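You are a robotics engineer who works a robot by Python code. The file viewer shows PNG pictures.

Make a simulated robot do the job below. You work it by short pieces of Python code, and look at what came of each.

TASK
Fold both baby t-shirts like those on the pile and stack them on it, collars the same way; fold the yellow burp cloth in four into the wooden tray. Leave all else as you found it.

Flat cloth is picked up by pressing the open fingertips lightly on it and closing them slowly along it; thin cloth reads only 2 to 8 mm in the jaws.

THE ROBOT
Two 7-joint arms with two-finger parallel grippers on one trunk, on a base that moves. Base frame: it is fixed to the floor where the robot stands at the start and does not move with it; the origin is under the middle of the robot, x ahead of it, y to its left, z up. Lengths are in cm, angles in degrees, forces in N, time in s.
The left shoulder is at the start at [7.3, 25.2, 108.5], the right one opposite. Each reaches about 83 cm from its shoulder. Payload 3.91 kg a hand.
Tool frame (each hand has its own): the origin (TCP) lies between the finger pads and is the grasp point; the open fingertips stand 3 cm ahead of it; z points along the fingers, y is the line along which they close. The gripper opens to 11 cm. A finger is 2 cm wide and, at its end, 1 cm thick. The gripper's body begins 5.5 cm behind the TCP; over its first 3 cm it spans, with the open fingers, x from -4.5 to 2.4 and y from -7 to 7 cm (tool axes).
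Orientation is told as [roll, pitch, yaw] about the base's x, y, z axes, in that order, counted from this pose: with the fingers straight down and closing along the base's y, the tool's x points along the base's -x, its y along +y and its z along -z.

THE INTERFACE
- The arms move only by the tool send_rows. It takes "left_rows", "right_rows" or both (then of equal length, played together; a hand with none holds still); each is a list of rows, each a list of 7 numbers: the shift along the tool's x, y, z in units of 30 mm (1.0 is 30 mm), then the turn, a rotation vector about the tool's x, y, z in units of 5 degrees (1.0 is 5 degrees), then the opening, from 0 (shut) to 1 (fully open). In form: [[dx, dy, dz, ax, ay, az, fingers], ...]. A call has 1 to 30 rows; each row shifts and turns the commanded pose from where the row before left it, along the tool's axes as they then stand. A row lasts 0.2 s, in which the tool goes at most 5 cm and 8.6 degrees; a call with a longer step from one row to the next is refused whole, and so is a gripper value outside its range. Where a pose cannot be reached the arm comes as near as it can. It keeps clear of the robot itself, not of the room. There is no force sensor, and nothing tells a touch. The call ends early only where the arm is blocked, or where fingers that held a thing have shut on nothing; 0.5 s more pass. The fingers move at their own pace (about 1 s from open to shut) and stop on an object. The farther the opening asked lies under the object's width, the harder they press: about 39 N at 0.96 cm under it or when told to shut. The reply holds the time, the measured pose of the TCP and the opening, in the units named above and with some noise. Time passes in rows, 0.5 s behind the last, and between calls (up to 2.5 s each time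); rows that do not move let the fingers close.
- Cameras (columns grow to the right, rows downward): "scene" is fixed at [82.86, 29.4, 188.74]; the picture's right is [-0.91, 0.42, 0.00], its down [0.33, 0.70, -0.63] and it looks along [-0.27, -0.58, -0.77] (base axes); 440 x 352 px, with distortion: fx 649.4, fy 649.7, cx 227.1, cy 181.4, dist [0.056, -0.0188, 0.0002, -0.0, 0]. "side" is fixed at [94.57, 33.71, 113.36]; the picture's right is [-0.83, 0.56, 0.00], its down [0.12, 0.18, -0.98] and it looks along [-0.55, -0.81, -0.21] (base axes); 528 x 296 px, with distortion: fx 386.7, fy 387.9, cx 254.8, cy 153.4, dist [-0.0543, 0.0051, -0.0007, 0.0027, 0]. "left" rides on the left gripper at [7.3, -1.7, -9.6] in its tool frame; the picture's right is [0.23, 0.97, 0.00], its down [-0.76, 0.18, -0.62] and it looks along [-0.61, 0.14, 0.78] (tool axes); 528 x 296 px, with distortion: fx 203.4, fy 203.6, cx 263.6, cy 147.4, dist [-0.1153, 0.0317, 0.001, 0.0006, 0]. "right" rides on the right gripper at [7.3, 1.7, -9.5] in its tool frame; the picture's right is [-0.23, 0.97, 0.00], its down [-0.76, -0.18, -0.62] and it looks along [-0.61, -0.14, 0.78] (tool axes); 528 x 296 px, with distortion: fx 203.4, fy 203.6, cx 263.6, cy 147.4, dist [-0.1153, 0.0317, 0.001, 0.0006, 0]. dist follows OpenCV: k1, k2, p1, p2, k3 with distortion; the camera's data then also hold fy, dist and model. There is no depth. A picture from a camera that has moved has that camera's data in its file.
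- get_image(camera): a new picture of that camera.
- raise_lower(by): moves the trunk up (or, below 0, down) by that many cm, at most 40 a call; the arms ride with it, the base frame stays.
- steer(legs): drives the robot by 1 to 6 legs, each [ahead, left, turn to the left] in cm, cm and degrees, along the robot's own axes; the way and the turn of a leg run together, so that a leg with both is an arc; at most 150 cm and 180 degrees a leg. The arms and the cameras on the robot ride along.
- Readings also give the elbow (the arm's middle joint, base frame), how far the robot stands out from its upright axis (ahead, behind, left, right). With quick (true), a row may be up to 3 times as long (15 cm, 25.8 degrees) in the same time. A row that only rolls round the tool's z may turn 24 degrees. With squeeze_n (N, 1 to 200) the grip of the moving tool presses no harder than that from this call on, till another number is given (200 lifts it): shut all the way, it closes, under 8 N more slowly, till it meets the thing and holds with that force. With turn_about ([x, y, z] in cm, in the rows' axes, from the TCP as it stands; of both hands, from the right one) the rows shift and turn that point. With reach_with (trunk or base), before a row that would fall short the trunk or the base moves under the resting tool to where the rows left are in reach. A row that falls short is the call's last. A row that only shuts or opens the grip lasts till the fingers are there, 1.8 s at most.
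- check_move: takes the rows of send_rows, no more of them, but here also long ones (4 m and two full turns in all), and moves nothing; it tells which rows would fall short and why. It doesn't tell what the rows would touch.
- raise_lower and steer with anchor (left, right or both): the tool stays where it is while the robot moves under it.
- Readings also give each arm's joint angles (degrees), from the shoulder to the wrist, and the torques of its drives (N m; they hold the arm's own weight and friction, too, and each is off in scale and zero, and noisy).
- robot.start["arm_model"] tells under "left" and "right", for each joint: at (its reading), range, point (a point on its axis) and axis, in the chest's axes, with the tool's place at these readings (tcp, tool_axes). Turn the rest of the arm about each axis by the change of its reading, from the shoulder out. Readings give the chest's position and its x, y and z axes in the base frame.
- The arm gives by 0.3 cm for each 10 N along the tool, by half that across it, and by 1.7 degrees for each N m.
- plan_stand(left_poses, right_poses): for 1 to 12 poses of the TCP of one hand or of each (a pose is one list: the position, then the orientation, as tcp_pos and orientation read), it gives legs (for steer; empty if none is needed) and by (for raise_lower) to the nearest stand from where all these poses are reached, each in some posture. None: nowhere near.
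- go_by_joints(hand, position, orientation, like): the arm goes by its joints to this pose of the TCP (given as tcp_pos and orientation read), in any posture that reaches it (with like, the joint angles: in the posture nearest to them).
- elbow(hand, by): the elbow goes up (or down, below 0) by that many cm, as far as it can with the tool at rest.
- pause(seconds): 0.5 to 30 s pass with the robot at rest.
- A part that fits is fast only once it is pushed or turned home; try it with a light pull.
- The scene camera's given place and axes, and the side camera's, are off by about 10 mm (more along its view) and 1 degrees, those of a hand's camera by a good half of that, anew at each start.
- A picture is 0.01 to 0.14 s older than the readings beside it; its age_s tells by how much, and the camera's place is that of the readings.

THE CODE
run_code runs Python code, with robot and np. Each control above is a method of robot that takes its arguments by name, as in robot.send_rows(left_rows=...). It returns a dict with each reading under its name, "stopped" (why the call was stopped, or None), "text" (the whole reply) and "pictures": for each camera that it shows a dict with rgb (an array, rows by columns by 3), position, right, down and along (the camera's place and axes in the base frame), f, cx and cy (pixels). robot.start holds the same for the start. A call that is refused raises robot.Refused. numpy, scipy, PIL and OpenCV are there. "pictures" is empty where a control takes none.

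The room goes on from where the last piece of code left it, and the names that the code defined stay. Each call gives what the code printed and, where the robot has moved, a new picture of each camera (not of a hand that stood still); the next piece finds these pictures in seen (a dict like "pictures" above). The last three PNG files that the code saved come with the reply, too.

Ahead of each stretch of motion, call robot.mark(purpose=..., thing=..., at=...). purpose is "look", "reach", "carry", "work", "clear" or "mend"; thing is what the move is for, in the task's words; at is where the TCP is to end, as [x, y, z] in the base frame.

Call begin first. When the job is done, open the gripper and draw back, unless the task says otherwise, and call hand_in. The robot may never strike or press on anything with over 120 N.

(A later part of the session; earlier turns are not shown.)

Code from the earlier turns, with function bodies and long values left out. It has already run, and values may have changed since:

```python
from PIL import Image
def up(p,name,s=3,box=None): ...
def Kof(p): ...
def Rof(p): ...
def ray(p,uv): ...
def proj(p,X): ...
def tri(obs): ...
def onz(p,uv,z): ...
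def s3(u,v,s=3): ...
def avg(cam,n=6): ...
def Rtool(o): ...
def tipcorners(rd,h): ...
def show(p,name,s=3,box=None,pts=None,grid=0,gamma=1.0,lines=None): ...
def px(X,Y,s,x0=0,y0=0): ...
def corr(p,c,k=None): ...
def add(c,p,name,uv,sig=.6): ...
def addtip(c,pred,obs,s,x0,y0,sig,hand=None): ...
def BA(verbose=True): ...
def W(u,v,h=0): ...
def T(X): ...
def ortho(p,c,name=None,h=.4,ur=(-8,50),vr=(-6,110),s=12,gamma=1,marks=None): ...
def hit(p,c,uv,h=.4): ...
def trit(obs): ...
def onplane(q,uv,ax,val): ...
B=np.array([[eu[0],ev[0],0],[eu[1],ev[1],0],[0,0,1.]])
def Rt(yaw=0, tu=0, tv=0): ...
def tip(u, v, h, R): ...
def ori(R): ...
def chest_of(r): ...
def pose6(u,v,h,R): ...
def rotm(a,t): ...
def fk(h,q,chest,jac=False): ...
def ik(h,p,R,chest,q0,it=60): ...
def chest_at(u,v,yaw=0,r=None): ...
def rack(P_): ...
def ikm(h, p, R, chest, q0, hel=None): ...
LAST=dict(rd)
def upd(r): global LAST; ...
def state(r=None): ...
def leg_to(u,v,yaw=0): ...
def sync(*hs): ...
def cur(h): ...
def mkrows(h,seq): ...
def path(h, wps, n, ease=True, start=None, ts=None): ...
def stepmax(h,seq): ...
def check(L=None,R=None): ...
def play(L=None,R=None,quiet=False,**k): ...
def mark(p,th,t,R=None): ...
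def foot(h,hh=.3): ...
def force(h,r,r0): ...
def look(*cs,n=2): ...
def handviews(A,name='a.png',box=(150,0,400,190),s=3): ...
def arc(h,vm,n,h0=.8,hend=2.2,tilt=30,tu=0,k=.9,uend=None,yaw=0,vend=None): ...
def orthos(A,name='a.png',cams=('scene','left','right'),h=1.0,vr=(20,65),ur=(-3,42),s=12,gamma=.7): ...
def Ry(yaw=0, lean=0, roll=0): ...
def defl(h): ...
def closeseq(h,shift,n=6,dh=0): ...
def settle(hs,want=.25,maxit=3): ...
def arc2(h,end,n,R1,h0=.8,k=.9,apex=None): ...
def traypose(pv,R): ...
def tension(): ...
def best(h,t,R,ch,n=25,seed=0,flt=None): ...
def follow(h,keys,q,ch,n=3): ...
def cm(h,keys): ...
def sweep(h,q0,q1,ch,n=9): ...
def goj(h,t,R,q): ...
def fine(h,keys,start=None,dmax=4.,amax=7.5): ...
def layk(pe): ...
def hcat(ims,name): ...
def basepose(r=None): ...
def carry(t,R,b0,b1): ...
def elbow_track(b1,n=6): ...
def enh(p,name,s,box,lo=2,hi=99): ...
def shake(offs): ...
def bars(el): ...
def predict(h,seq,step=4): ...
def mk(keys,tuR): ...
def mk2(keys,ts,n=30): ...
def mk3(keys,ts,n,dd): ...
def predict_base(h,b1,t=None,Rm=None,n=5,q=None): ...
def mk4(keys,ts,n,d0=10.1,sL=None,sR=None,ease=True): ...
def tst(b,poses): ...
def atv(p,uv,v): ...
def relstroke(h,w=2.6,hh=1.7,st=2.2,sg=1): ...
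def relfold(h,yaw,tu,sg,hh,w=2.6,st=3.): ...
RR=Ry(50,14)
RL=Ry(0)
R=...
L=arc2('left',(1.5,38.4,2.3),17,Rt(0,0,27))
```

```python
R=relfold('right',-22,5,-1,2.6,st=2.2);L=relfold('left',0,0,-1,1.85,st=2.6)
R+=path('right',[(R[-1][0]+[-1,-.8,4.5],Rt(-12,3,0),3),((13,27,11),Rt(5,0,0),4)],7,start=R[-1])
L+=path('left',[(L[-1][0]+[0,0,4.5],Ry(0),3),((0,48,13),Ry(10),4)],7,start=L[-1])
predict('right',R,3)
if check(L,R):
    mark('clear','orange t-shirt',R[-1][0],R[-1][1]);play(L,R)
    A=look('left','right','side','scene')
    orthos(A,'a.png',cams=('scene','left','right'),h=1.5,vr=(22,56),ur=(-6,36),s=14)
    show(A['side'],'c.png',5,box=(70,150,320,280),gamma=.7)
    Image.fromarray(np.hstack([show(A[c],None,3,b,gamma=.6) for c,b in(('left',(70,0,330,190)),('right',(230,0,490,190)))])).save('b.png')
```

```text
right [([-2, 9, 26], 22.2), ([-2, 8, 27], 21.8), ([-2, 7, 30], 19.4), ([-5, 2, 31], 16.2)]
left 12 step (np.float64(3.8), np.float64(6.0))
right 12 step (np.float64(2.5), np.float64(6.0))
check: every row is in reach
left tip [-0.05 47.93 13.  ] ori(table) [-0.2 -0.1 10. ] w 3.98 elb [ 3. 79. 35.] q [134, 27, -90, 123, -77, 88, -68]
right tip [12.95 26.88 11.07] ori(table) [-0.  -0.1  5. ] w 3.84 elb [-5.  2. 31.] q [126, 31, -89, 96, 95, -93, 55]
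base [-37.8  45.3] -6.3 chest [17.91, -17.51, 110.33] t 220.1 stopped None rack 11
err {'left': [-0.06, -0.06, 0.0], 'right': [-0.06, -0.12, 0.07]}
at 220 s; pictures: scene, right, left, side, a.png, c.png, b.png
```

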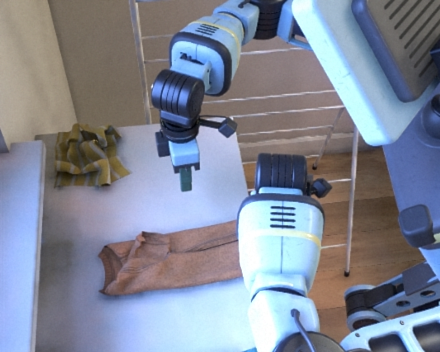

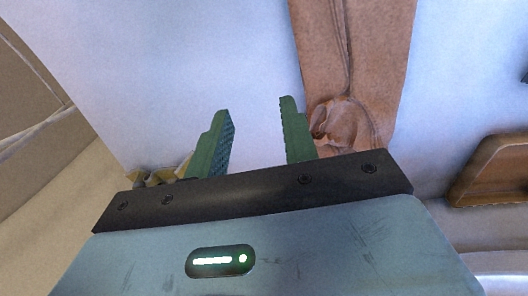

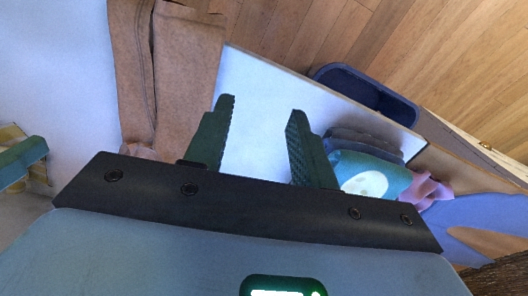

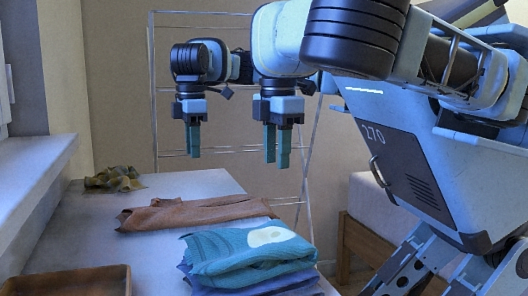

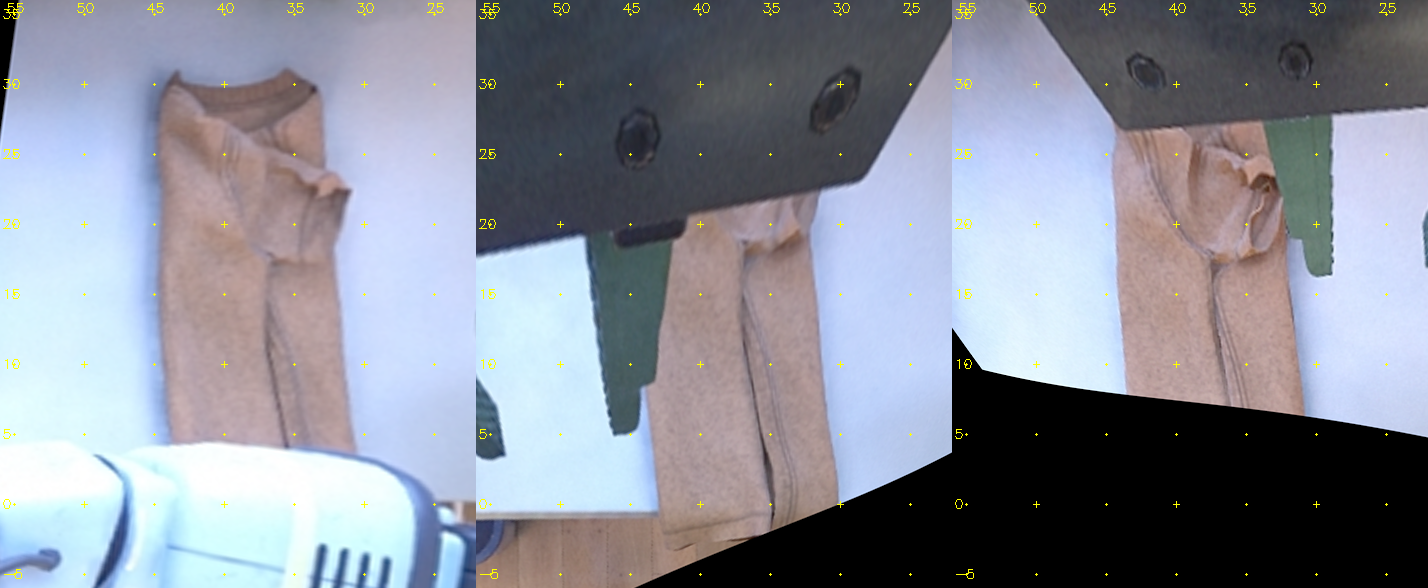

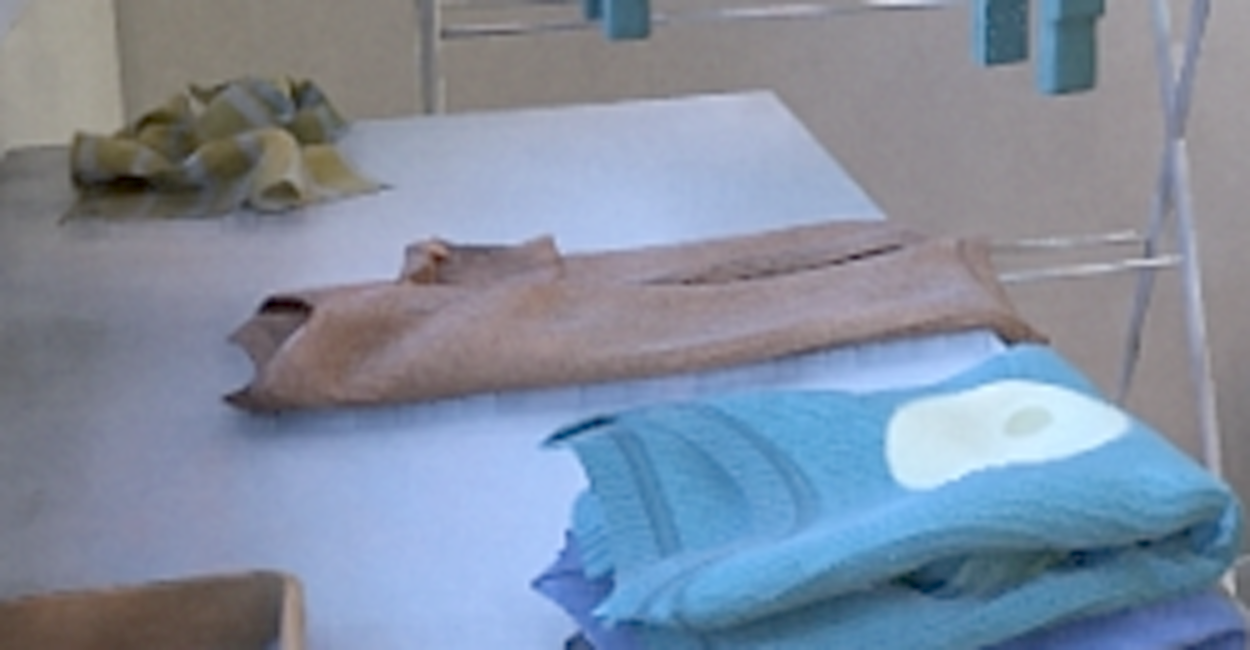

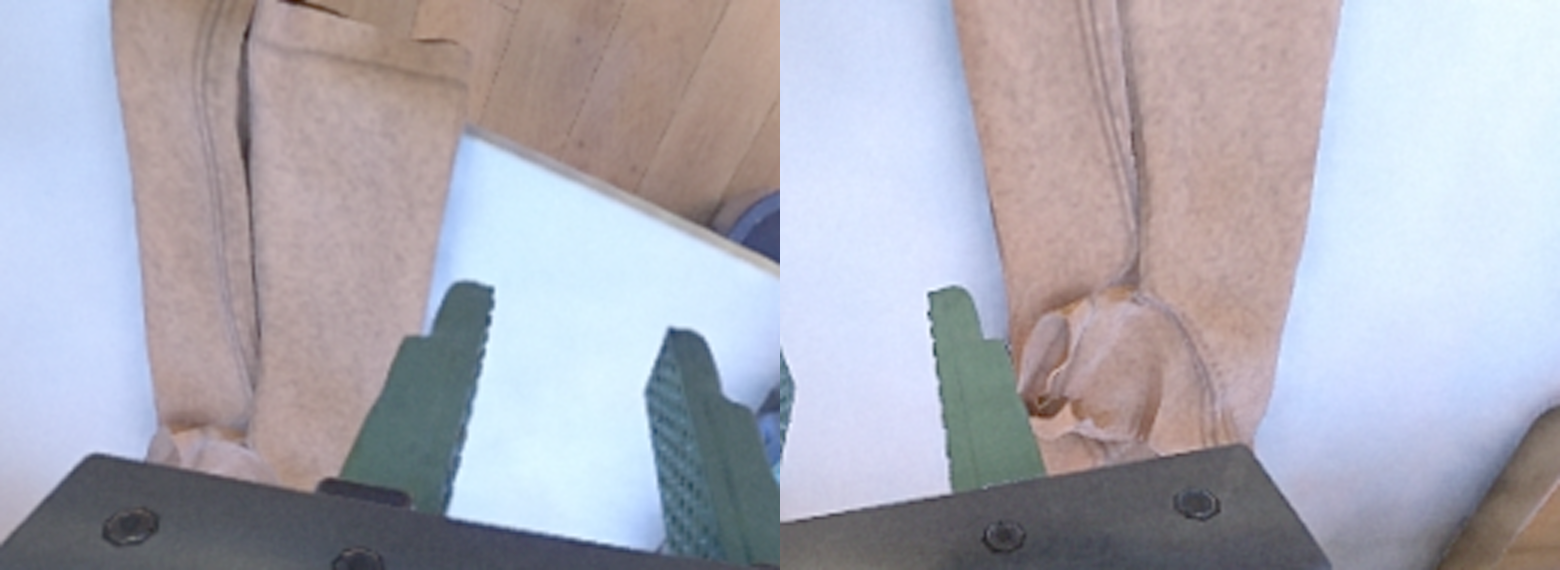

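```python
import linecache
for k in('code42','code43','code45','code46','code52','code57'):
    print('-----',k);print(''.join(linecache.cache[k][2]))
Rc=Ry(90,0,-82)
for b in[(-46,50,0),(-46,46,0),(-46,47,-6),(-47,48,-6)]:
    ch=chest_at(*b,r=LAST);print(b)
    for t,Rm in[((-9.5,35.4,-.2),Rc),((-.6,35.4,-.2),Rc)]:
        q,e,pts=ik('right',tip(*t,Rm),Rm,ch,[41,33,-84,136,-68,-90,-14]);print('  ',q.round(),round(e,2),T(pts[3]).round(),round(rack(pts[3])),T(pts[5]).round())
```

```text
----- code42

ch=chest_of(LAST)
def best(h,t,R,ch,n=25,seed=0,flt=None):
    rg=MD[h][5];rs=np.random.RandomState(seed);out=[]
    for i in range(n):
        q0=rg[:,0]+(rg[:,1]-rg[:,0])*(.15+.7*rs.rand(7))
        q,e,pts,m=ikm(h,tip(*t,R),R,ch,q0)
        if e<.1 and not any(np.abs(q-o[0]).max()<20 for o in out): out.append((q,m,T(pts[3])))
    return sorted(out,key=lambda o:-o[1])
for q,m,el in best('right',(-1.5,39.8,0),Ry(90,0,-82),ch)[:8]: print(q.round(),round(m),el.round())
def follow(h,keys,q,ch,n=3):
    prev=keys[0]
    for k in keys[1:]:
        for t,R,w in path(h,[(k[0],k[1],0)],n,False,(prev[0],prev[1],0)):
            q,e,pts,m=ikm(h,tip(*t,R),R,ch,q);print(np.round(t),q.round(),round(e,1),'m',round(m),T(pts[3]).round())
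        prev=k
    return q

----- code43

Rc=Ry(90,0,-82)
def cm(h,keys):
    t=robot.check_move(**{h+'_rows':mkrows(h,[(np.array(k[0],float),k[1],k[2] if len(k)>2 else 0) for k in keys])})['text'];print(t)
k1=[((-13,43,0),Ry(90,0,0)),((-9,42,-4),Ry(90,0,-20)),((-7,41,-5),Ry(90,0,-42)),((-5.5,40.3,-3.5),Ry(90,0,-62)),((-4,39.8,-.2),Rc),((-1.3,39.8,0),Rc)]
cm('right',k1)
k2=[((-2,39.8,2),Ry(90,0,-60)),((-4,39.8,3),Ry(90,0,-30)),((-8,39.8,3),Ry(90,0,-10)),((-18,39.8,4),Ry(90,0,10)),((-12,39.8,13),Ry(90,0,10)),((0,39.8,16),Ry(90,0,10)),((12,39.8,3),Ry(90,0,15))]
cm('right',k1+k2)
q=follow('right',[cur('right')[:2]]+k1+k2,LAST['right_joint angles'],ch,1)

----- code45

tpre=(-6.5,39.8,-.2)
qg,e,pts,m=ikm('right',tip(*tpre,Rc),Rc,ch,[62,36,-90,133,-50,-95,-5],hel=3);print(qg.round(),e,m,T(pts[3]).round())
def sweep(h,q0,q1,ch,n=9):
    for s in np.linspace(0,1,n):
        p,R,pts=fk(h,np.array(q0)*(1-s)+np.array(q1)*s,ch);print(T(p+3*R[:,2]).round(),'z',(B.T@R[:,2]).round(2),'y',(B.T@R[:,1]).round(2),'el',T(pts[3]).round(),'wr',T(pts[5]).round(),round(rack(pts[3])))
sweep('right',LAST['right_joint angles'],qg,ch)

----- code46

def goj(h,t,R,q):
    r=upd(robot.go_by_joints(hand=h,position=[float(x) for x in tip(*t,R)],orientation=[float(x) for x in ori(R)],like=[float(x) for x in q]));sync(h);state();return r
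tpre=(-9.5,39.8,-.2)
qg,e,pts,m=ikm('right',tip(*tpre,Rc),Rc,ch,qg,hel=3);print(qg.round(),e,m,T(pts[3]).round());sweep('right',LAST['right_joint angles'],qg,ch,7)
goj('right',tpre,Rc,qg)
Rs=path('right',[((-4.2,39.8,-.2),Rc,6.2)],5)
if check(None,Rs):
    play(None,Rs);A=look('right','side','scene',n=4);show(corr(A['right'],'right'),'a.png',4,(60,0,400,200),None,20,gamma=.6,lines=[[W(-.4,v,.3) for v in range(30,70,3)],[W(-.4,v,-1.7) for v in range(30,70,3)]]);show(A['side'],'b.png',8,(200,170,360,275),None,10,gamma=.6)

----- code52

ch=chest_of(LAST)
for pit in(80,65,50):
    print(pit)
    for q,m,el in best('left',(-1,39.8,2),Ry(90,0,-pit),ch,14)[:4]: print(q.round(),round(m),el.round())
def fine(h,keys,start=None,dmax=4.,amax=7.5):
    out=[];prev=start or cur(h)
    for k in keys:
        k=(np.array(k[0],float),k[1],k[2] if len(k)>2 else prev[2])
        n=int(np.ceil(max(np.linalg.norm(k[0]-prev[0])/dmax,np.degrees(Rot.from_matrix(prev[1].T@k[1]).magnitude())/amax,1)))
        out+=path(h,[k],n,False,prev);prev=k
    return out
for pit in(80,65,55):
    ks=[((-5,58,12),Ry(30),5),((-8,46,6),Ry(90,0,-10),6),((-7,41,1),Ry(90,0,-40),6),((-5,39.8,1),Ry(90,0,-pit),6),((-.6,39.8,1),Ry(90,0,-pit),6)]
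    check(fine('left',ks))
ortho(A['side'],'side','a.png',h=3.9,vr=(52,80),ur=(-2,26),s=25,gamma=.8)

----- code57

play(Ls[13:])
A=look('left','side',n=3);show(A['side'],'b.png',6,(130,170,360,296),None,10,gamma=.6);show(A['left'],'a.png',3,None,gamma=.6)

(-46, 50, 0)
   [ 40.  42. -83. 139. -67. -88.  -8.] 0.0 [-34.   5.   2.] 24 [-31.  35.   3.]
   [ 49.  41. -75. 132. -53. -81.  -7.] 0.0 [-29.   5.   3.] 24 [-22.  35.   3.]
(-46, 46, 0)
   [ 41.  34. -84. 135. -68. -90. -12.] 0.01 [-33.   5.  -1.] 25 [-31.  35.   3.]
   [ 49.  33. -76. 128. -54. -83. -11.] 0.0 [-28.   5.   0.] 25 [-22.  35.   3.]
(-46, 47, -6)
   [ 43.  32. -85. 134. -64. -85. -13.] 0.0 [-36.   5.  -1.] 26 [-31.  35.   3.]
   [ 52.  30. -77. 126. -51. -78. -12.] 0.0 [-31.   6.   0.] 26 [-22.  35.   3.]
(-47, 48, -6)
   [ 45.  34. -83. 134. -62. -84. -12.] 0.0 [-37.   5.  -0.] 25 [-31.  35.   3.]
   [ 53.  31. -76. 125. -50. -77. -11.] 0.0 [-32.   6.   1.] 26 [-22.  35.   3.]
at 220 s; pictures: none, as the robot has not moved
```

```python
def sweep2(h,q0,q1,ch,n=9):
    for s in np.linspace(0,1,n):
        p,Rm,pts=fk(h,np.array(q0)*(1-s)+np.array(q1)*s,ch);print('  ',T(p+3*Rm[:,2]).round(),'z',(B.T@Rm[:,2]).round(2),'y',(B.T@Rm[:,1]).round(2),'el',T(pts[3]).round(),'wr',T(pts[5]).round(),bars(pts[3]),round(rack(pts[3])))
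b0=basepose()
for b in[(-46,49,0)]:
    ch=chest_at(*b,r=LAST);print(b)
    t1,R1=carry(cur('right')[0],cur('right')[1],b0,np.array(b));print('R rides to',t1.round(1),'L',carry(cur('left')[0],cur('left')[1],b0,np.array(b))[0].round(1))
    qg,e,pts,m=ikm('right',tip(-9.5,35.4,-.2,Rc),Rc,ch,[41,33,-84,136,-68,-90,-14],hel=3);print(qg.round(),m)
    sweep2('right',LAST['right_joint angles'],qg,ch)
    for tp,Rp_ in[((-9,38,10),Ry(80,0,-10)),((-8,40,8),Ry(90,0,-25))]:
        q=np.array(LAST['right_joint angles'])
        for t,Rm,w in path('right',[(tp,Rp_,5)],8,start=(t1,R1,4)): q,e,pts=ik('right',tip(*t,Rm),Rm,ch,q)
        print(tp,q.round(),round(e,2));sweep2('right',q,qg,ch)
```

```text
(-46, 49, 0)
R rides to [ 6.6 36.4 11. ] L [-8.7 55.8 13. ]
[ 41.  40. -84. 138. -67. -89.  -9.] 6.190296882262089
   [ 7. 36. 11.] z [ 0.  0. -1.] y [-0.19  0.98  0.  ] el [-9.  9. 31.] wr [ 6. 36. 33.] 19.9 18
   [ 8. 34.  4.] z [ 0.16 -0.11 -0.98] y [-0.37  0.91 -0.16] el [-9.  9. 26.] wr [ 4. 37. 25.] 22.2 19
   [ 8. 33. -2.] z [ 0.32 -0.17 -0.93] y [-0.52  0.79 -0.33] el [-10.   8.  20.] wr [ 1. 37. 18.] 21.7 21
   [ 7. 33. -6.] z [ 0.49 -0.18 -0.85] y [-0.61  0.63 -0.48] el [-12.   8.  15.] wr [-3. 37. 12.] 22.3 22
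   [ 6. 34. -9.] z [ 0.64 -0.14 -0.75] y [-0.63  0.46 -0.63] el [-15.   7.  11.] wr [-9. 37.  8.] 23.8 23
   [ 3. 35. -9.] z [ 0.77 -0.09 -0.63] y [-0.58  0.3  -0.76] el [-19.   6.   7.] wr [-14.  37.   5.] 25.4 24
   [-1. 36. -8.] z [ 0.88 -0.03 -0.48] y [-0.47  0.18 -0.87] el [-24.   6.   4.] wr [-20.  36.   3.] 27.0 24
   [-5. 36. -5.] z [ 0.95  0.   -0.32] y [-0.31  0.08 -0.95] el [-28.   5.   2.] wr [-26.  36.   2.] 28.0 24
   [-9. 35. -0.] z [ 0.99 -0.   -0.14] y [-0.14 -0.   -0.99] el [-33.   5.   1.] wr [-31.  35.   3.] 28.5 24
(-9, 38, 10) [128.  33. -89. 135.  88. -93.  22.] 0.0
   [-9. 38. 10.] z [ 0.17 -0.03 -0.98] y [-0.97  0.17 -0.17] el [-9.  8. 32.] wr [-13.  39.  32.] 18.4 16
   [-6. 39.  6.] z [ 0.31  0.05 -0.95] y [-0.94  0.13 -0.31] el [-9.  8. 26.] wr [-13.  38.  27.] 21.1 18
   [-3. 40.  3.] z [ 0.45  0.11 -0.88] y [-0.89  0.12 -0.44] el [-11.   7.  21.] wr [-13.  38.  22.] 20.6 19
   [-2. 41.  0.] z [ 0.59  0.15 -0.8 ] y [-0.81  0.12 -0.57] el [-13.   7.  16.] wr [-14.  37.  18.] 21.3 21
   [-1. 41. -1.] z [ 0.71  0.16 -0.69] y [-0.71  0.12 -0.7 ] el [-15.   6.  11.] wr [-17.  37.  14.] 22.9 22
   [-2. 40. -2.] z [ 0.81  0.15 -0.57] y [-0.58  0.12 -0.8 ] el [-19.   6.   8.] wr [-19.  37.  10.] 24.8 23
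   [-3. 39. -3.] z [ 0.89  0.11 -0.43] y [-0.44  0.1  -0.89] el [-23.   5.   5.] wr [-23.  36.   7.] 26.5 24
   [-6. 37. -2.] z [ 0.96  0.06 -0.29] y [-0.29  0.06 -0.95] el [-28.   5.   2.] wr [-27.  36.   5.] 27.8 24
   [-9. 35. -0.] z [ 0.99 -0.   -0.14] y [-0.14 -0.   -0.99] el [-33.   5.   1.] wr [-31.  35.   3.] 28.5 24
(-8, 40, 8) [129.  28. -98. 141.  69. -91.  25.] 0.0
   [-8. 40.  8.] z [ 0.42 -0.   -0.91] y [-0.91 -0.   -0.42] el [-8. 11. 33.] wr [-17.  40.  28.] 19.9 18
   [-6. 42.  6.] z [ 0.51  0.13 -0.85] y [-0.86 -0.01 -0.51] el [-8. 10. 27.] wr [-17.  40.  25.] 23.6 20
   [-4. 44.  4.] z [ 0.59  0.22 -0.78] y [-0.8   0.02 -0.6 ] el [-9.  9. 21.] wr [-17.  39.  21.] 22.7 21
   [-3. 45.  2.] z [ 0.68  0.27 -0.68] y [-0.72  0.06 -0.69] el [-12.   8.  16.] wr [-18.  39.  17.] 23.0 22
   [-3. 44.  1.] z [ 0.77  0.27 -0.58] y [-0.62  0.11 -0.78] el [-15.   8.  11.] wr [-20.  38.  14.] 24.3 23
   [-3. 43.  0.] z [ 0.85  0.23 -0.47] y [-0.51  0.13 -0.85] el [-19.   7.   7.] wr [-22.  37.  11.] 25.8 24
   [-4. 40. -1.] z [ 0.92  0.16 -0.37] y [-0.39  0.13 -0.91] el [-23.   6.   4.] wr [-24.  37.   8.] 27.2 25
   [-6. 38. -1.] z [ 0.96  0.08 -0.26] y [-0.26  0.08 -0.96] el [-28.   5.   2.] wr [-28.  36.   5.] 28.2 25
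   [-9. 35. -0.] z [ 0.99 -0.   -0.14] y [-0.14 -0.   -0.99] el [-33.   5.   1.] wr [-31.  35.   3.] 28.5 24
at 220 s; pictures: none, as the robot has not moved
```

```python
qg,e,pts,m=ikm('right',tip(-9.5,35.4,-.2,Rc),Rc,ch,[41,33,-84,136,-68,-90,-14],hel=3)
for tp,Rp_ in[((-13,35,8),Ry(70,0,0)),((-14,36,6),Ry(90,0,0))]:
    q=np.array(LAST['right_joint angles'])
    for t,Rm,w in path('right',[(tp,Rp_,5)],8,start=(t1,R1,4)): q,e,pts=ik('right',tip(*t,Rm),Rm,ch,q)
    print(tp,q.round(),round(e,2));sweep2('right',q,qg,ch)
```

```text
(-13, 35, 8) [123.  41. -89. 139.  94. -91.  28.] 0.0
   [-13.  35.   8.] z [-0. -0. -1.] y [-0.94  0.34 -0.  ] el [-12.   4.  29.] wr [-13.  35.  30.] 18.5 13
   [-9. 36.  4.] z [ 0.17  0.06 -0.98] y [-0.95  0.28 -0.15] el [-12.   4.  25.] wr [-13.  35.  26.] 17.6 15
   [-6. 37.  1.] z [ 0.34  0.11 -0.93] y [-0.92  0.23 -0.31] el [-13.   4.  20.] wr [-14.  35.  21.] 17.9 17
   [-4. 38. -2.] z [ 0.5   0.14 -0.85] y [-0.86  0.2  -0.47] el [-15.   4.  15.] wr [-15.  35.  17.] 19.3 19
   [-3. 39. -3.] z [ 0.65  0.15 -0.75] y [-0.76  0.18 -0.63] el [-17.   4.  11.] wr [-17.  35.  13.] 21.4 20
   [-3. 38. -4.] z [ 0.78  0.14 -0.62] y [-0.63  0.16 -0.76] el [-20.   4.   8.] wr [-20.  35.  10.] 23.6 22
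   [-4. 38. -3.] z [ 0.88  0.1  -0.47] y [-0.48  0.12 -0.87] el [-24.   5.   5.] wr [-23.  35.   7.] 25.7 23
   [-6. 37. -2.] z [ 0.95  0.06 -0.31] y [-0.31  0.07 -0.95] el [-29.   5.   3.] wr [-27.  35.   5.] 27.4 24
   [-9. 35. -0.] z [ 0.99 -0.   -0.14] y [-0.14 -0.   -0.99] el [-33.   5.   1.] wr [-31.  35.   3.] 28.5 24
(-14, 36, 6) [121.  39. -91. 140.  90. -89.  12.] 0.0
   [-14.  36.   6.] z [-0. -0. -1.] y [-1. -0. -0.] el [-11.   5.  28.] wr [-14.  36.  28.] 19.3 15
   [-10.  38.   2.] z [ 0.17  0.08 -0.98] y [-0.98 -0.03 -0.17] el [-11.   5.  24.] wr [-14.  36.  24.] 18.5 17
   [-7. 39. -0.] z [ 0.34  0.14 -0.93] y [-0.94 -0.02 -0.34] el [-12.   5.  19.] wr [-15.  36.  20.] 19.0 18
   [-5. 40. -2.] z [ 0.5   0.18 -0.85] y [-0.86 -0.01 -0.51] el [-14.   5.  15.] wr [-16.  36.  16.] 20.3 20
   [-4. 40. -4.] z [ 0.64  0.19 -0.74] y [-0.76  0.02 -0.65] el [-17.   5.  11.] wr [-18.  36.  13.] 22.2 21
   [-4. 39. -4.] z [ 0.77  0.17 -0.61] y [-0.63  0.05 -0.78] el [-21.   5.   7.] wr [-21.  36.  10.] 24.3 22
   [-5. 38. -3.] z [ 0.88  0.12 -0.47] y [-0.48  0.05 -0.88] el [-24.   5.   4.] wr [-24.  36.   7.] 26.1 23
   [-7. 37. -2.] z [ 0.95  0.07 -0.31] y [-0.31  0.04 -0.95] el [-29.   5.   2.] wr [-27.  36.   5.] 27.6 24
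   [-9. 35. -0.] z [ 0.99 -0.   -0.14] y [-0.14 -0.   -0.99] el [-33.   5.   1.] wr [-31.  35.   3.] 28.5 24
at 220 s; pictures: none, as the robot has not moved
```

```python
mark('reach','orange t-shirt',(-1,35.4,0),Rc)
r=upd(robot.steer(legs=[leg_to(-49,49,0)]));sync();state()
Rs=path('right',[((-16,35.5,8),Ry(75,0,0),5)],11)
ch=chest_of(LAST);q=np.array(LAST['right_joint angles'])
for t,Rm,w in Rs: q,e,pts=ik('right',tip(*t,Rm),Rm,ch,q)
tpre=(-12.5,35.4,-.2)
qg,e,pts,m=ikm('right',tip(*tpre,Rc),Rc,ch,[41,33,-84,136,-68,-90,-14],hel=3);print(qg.round(),e,m)
sweep2('right',q,qg,ch)
umax=max(T((lambda o:o[0]+3*o[1][:,2])(fk('right',q*(1-s)+qg*s,ch)))[0] for s in np.linspace(0,1,12));print(umax)
if umax<-5.3 and check(None,Rs):
    play(None,Rs,quiet=True)
    goj('right',tpre,Rc,qg)
    Rs=path('right',[((-5,35.4,-.4),Rc,6.6)],5)
    if check(None,Rs):
        play(None,Rs);A=look('right','side','scene',n=3);show(corr(A['right'],'right'),'a.png',4,(60,0,400,200),None,20,gamma=.6,lines=[[W(-.4,v,.3) for v in range(24,70,3)],[W(-.4,v,-1.7) for v in range(24,70,3)]]);show(A['side'],'b.png',8,(200,170,360,275),None,10,gamma=.6)
        orthos(A,'c.png',('scene',),h=1.2,vr=(25,50),ur=(-10,33),s=20)
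```

```text
left tip [-11.79  55.72  13.01] ori(table) [-0.1 -0.1 16.2] w 3.98 elb [-12.  87.  35.] q [134, 27, -90, 123, -77, 88, -68]
right tip [ 3.42 36.28 11.07] ori(table) [ 0.  -0.1 11.2] w 3.84 elb [-12.   9.  31.] q [126, 31, -89, 96, 95, -93, 55]
base [-49.4  48.9] 0.1 chest [8.53, -10.01, 110.34] t 221.6 stopped None rack 18
[ 41.  40. -84. 138. -67. -89.  -9.] 0.0036728357137911787 6.2733501378953065
   [-16.  35.   8.] z [-0.  0. -1.] y [-0.97  0.26  0.  ] el [-14.   5.  29.] wr [-16.  35.  30.] 18.7 14
   [-12.  37.   4.] z [ 0.17  0.06 -0.98] y [-0.97  0.21 -0.16] el [-15.   5.  25.] wr [-16.  35.  26.] 18.0 16
   [-9. 38.  1.] z [ 0.34  0.11 -0.93] y [-0.93  0.17 -0.32] el [-16.   5.  20.] wr [-17.  35.  21.] 18.3 17
   [-7. 39. -2.] z [ 0.5   0.14 -0.85] y [-0.86  0.15 -0.48] el [-17.   5.  15.] wr [-18.  35.  17.] 19.6 19
   [-6. 39. -3.] z [ 0.65  0.15 -0.75] y [-0.76  0.14 -0.63] el [-20.   5.  11.] wr [-20.  35.  13.] 21.6 21
   [-6. 38. -4.] z [ 0.77  0.14 -0.62] y [-0.63  0.13 -0.76] el [-23.   5.   8.] wr [-23.  35.  10.] 23.8 22
   [-7. 38. -3.] z [ 0.88  0.1  -0.47] y [-0.48  0.1  -0.87] el [-27.   5.   5.] wr [-26.  35.   7.] 25.8 23
   [-9. 37. -2.] z [ 0.95  0.06 -0.31] y [-0.31  0.06 -0.95] el [-32.   5.   3.] wr [-30.  35.   5.] 27.4 24
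   [-12.  35.  -0.] z [ 0.99 -0.   -0.14] y [-0.14 -0.   -0.99] el [-36.   5.   1.] wr [-34.  35.   3.] 28.5 24
-5.929868028909379
right 11 step (np.float64(2.2), np.float64(7.2))
check: every row is in reach
left tip [-11.76  55.72  12.97] ori(table) [-0.1 -0.1 16.2] w 3.98 elb [-12.  87.  35.] q [135, 27, -90, 123, -76, 89, -68]
right tip [-12.54  35.41  -0.17] ori(table) [-81.7   0.   90.1] w 5.04 elb [-35.   5.   1.] q [46, 40, -88, 140, -66, -92, -9]
base [-49.4  48.9] 0.1 chest [8.68, -10.09, 109.56] t 229.1 stopped None rack 24
right 5 step (np.float64(1.9), np.float64(0.1))
check: every row is in reach
left tip [-11.76  55.72  12.97] ori(table) [-0.1 -0.1 16.2] w 3.98 elb [-12.  87.  35.] q [135, 27, -90, 123, -76, 89, -68]
right tip [-4.95 35.45 -0.4 ] ori(table) [-82.4   0.1  90.1] w 6.64 elb [-31.   5.   2.] q [53, 40, -80, 133, -54, -86, -7]
base [-49.4  48.9] 0.1 chest [8.69, -10.08, 109.55] t 230.8 stopped None rack 24
err {'left': [0.03, -0.0, -0.04], 'right': [0.05, 0.05, -0.02]}
at 231 s; pictures: scene, right, left, side, a.png, b.png, c.png
```

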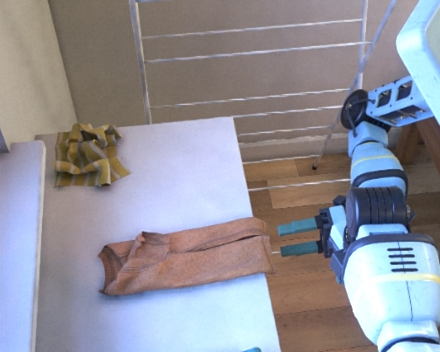

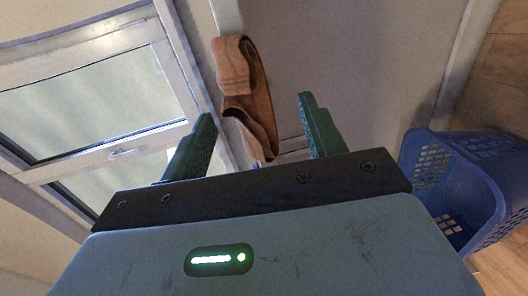

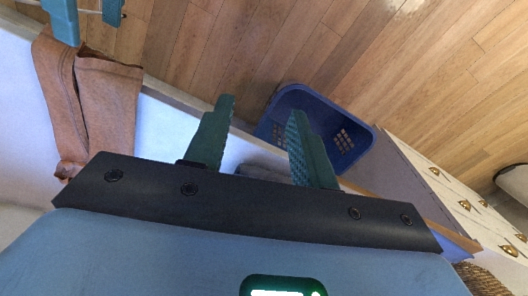

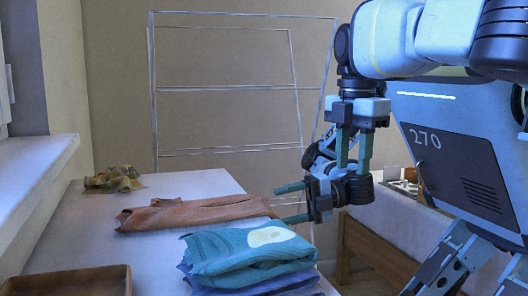

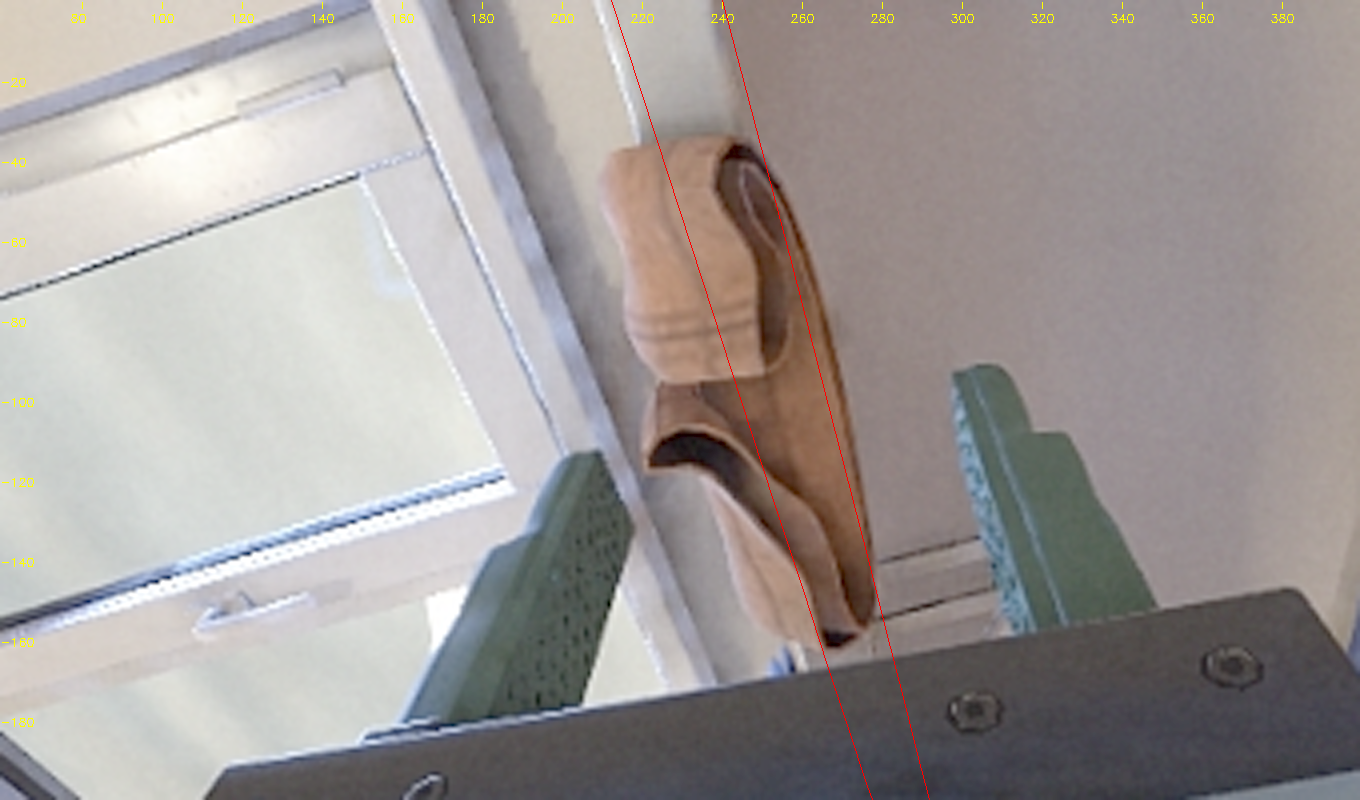

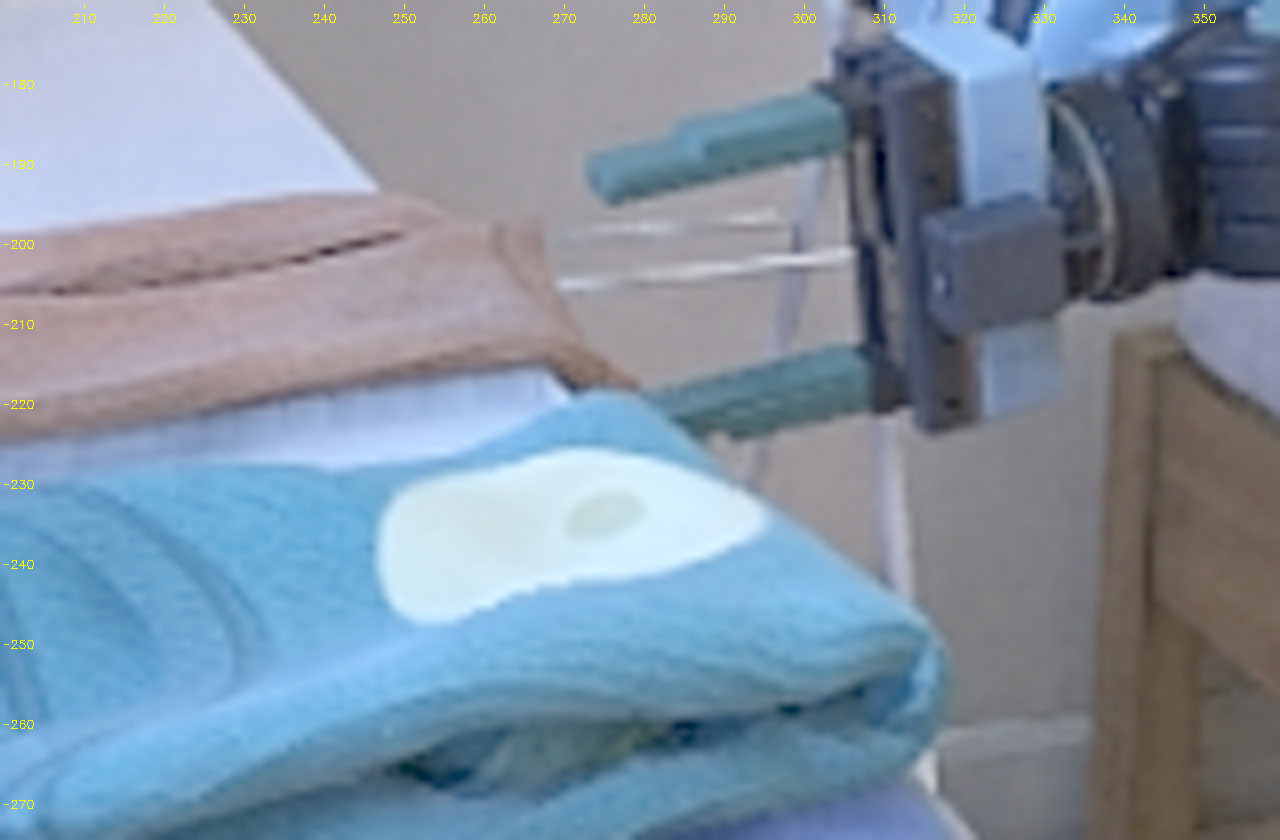

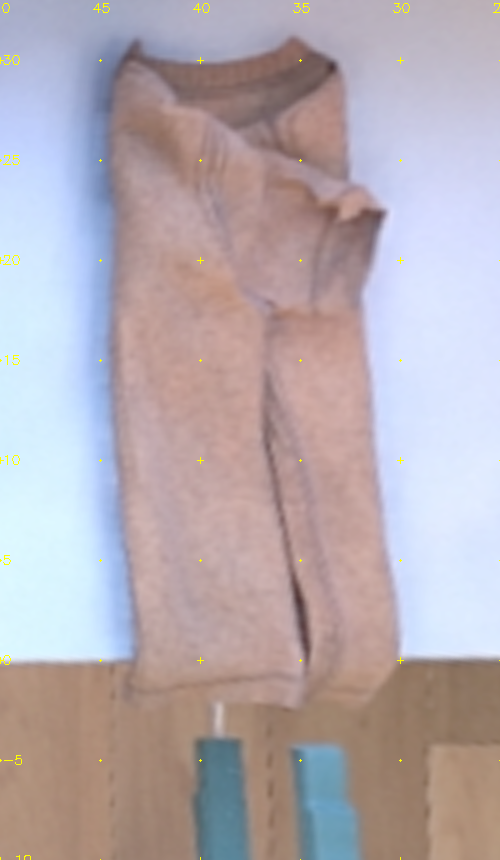

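```python
q_=corr(A['right'],'right')
for nm,uv in[('Rflap edge',(250,93)),('Rflap edge top',(228,95)),('Lflap edge',(234,107)),('Lflap top',(221,115)),('base mid',(270,100)),('right side',(243,36)),('left side',(268,160))]: print(nm,onplane(q_,uv,0,-1.8),onplane(q_,uv,0,-2.6))
print('edge',onplane(q_,(214,20),0,-.4),onplane(q_,(243,20),0,-.4))
print(trit([(A['right'],'right',(221,115)),(A['side'],'side',(267,197))]))
for uv in[(205,113),(298,93)]: print('finger',onplane(q_,uv,0,-4.95+(.45 if uv[0]<250 else -.45)))
show(A['scene'],'a.png',10,(235,205,300,290),None,10,gamma=.7)
```

```text
Rflap edge [-1.8 34.9 -0.4] [-2.6 34.6 -0.5]
Rflap edge top [-1.8 34.5  1.5] [-2.6 34.2  1.3]
Lflap edge [-1.8 35.8  1.3] [-2.6 35.4  1.2]
Lflap top [-1.8 36.2  2.7] [-2.6 35.8  2.5]
base mid [-1.8 36.1 -2. ] [-2.6 35.7 -1.9]
right side [-1.8 30.4 -1.2] [-2.6 30.3 -1.2]
left side [-1.8 42.9 -0.2] [-2.6 42.2 -0.2]
edge [-0.4 28.8  0.7] [-0.4 29.4 -1.5]
(array([-2. , 36.1,  2.4]), [0.26, 0.26])
finger [-4.5 34.3  3.2]
finger [-5.4 34.4 -3.8]
at 231 s; pictures: a.png
```

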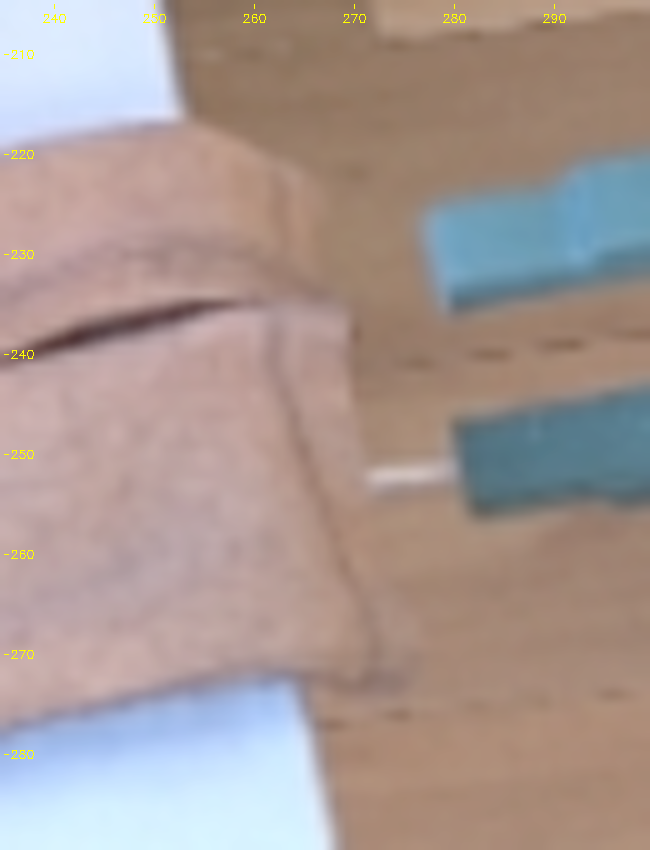

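```python
vc=35.2
Rs=path('right',[((-.45,vc,-.1),Rc,6.6)],4)
Rs+=path('right',[((-.9,vc,.8),Rc,0)],8,False,Rs[-1]);Rs+=Rs[-1:]
mark('reach','orange t-shirt',Rs[-1][0],Rc)
if check(None,Rs):
    play(None,Rs);A=look('right','side','left',n=3);show(A['right'],'a.png',5,(160,0,360,190),gamma=.6);show(A['left'],'b.png',6,(20,0,170,130),gamma=.6)
```

```text
right 13 step (np.float64(1.4), np.float64(0.0))
check: every row is in reach
left tip [-11.76  55.73  12.96] ori(table) [-0.1 -0.1 16.2] w 3.98 elb [-12.  87.  35.] q [135, 27, -90, 123, -76, 89, -68]
right tip [-0.76 35.21  1.  ] ori(table) [-82.7   0.   90. ] w 0.48 elb [-29.   5.   3.] q [57, 39, -77, 130, -47, -83, -7]
base [-49.4  48.9] 0.1 chest [8.68, -10.07, 109.54] t 233.5 stopped None rack 24
err {'left': [0.03, 0.01, -0.05], 'right': [0.14, 0.01, 0.16]}
at 234 s; pictures: scene, right, side, a.png, b.png
```

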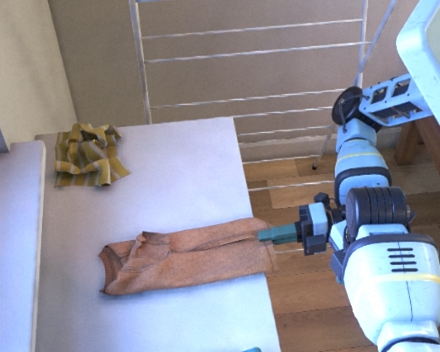

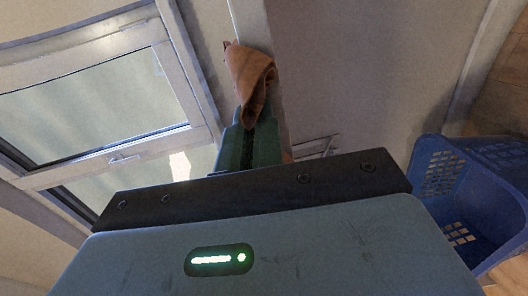

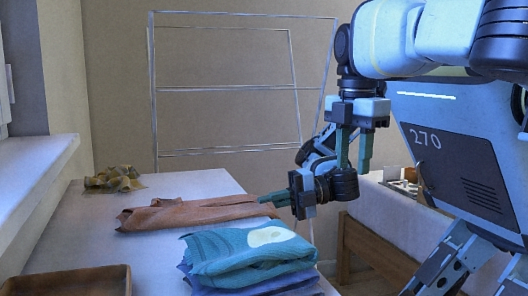

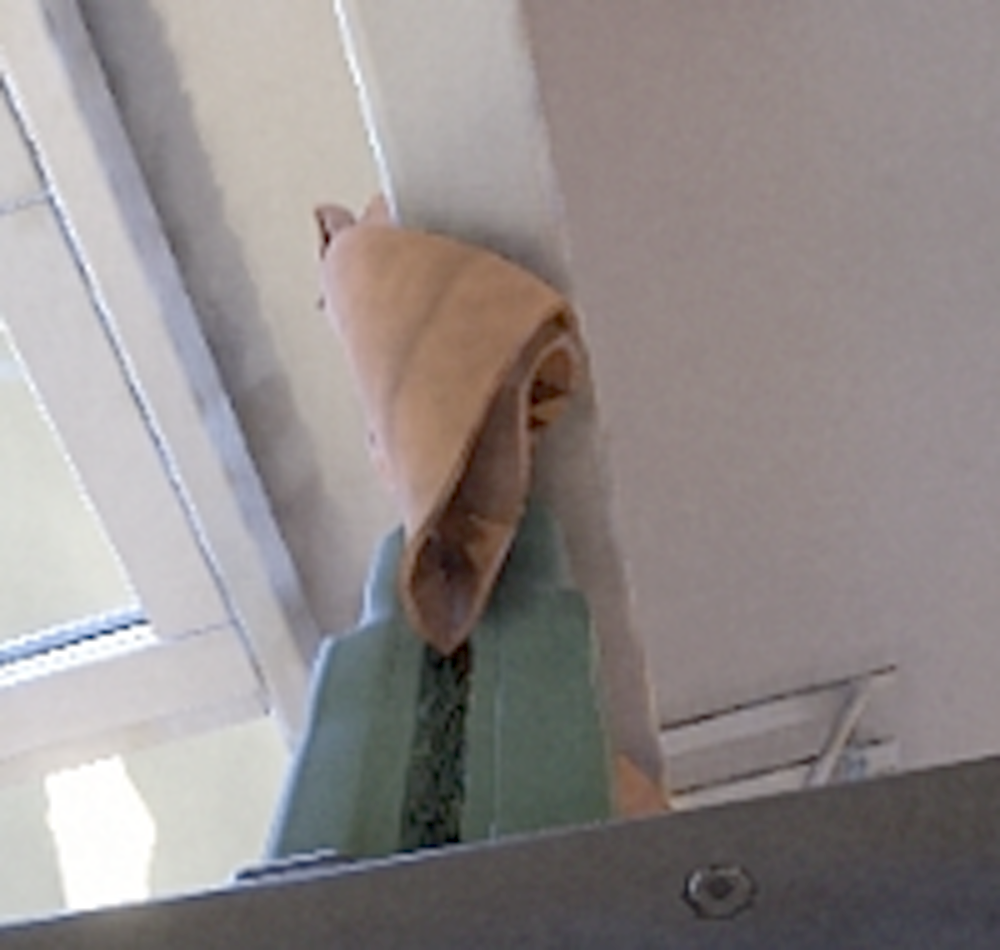

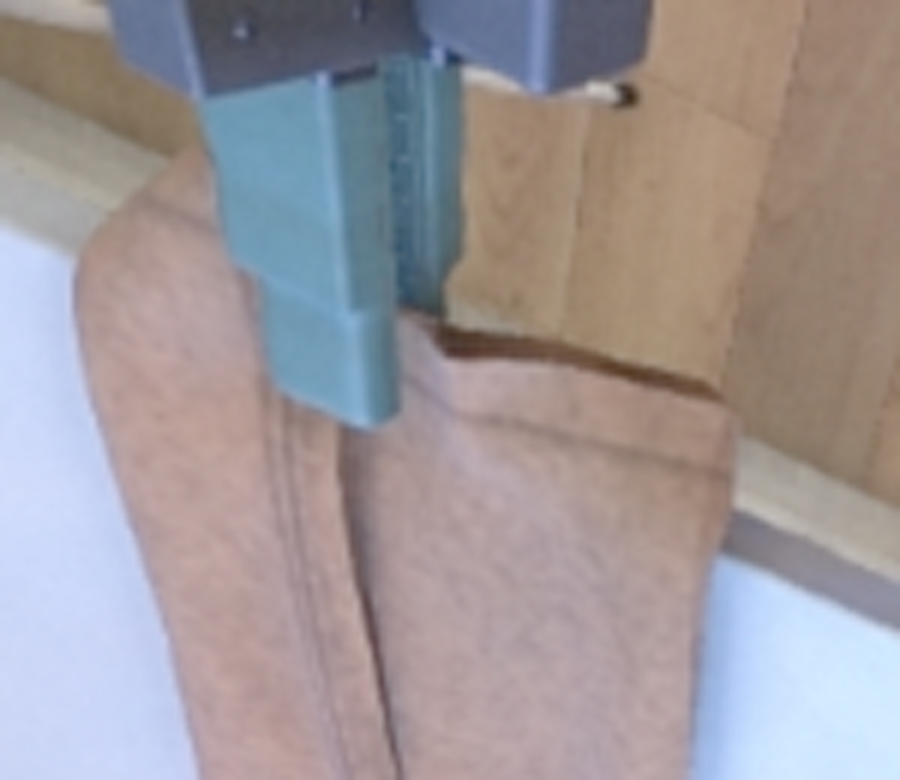

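```python
Rs=path('right',[((-1.5,vc,2.3),Ry(90,0,-62),0),((-2.5,vc,4),Ry(90,0,-35),0),((-6.5,vc,8),Ry(90,0,-12),0),((-12,vc,12.5),Ry(90,0,0),0)],21)
predict('right',Rs,3)
if check(None,Rs):
    mark('work','orange t-shirt',Rs[-1][0],Rs[-1][1]);play(None,Rs)
    A=look('right','side','scene','left',n=3);show(A['side'],'b.png',6,(140,120,360,270),None,10,gamma=.6);orthos(A,'c.png',('scene','left'),h=1,vr=(25,55),ur=(-15,25),s=20)
```

```text
right [([-28, 5, 3], 27.2), ([-26, 6, 4], 27.3), ([-23, 8, 5], 28.1), ([-19, 9, 7], 27.6), ([-15, 8, 14], 22.8), ([-14, 7, 18], 21.2), ([-13, 7, 21], 20.7)]
right 21 step (np.float64(1.6), np.float64(5.0))
check: every row is in reach
left tip [-11.74  55.71  12.96] ori(table) [-0.1 -0.1 16.2] w 3.98 elb [-12.  87.  35.] q [135, 27, -90, 123, -76, 89, -68]
right tip [-12.    35.23  12.48] ori(table) [-0.3 -0.2 90. ] w 0.46 elb [-13.   6.  25.] q [114, 37, -68, 130, 97, -107, 3]
base [-49.4  48.9] 0.1 chest [8.7, -10.09, 109.54] t 238.2 stopped None rack 17
err {'left': [0.05, -0.0, -0.05], 'right': [-0.02, 0.02, -0.02]}
at 239 s; pictures: scene, right, side, b.png, c.png
```

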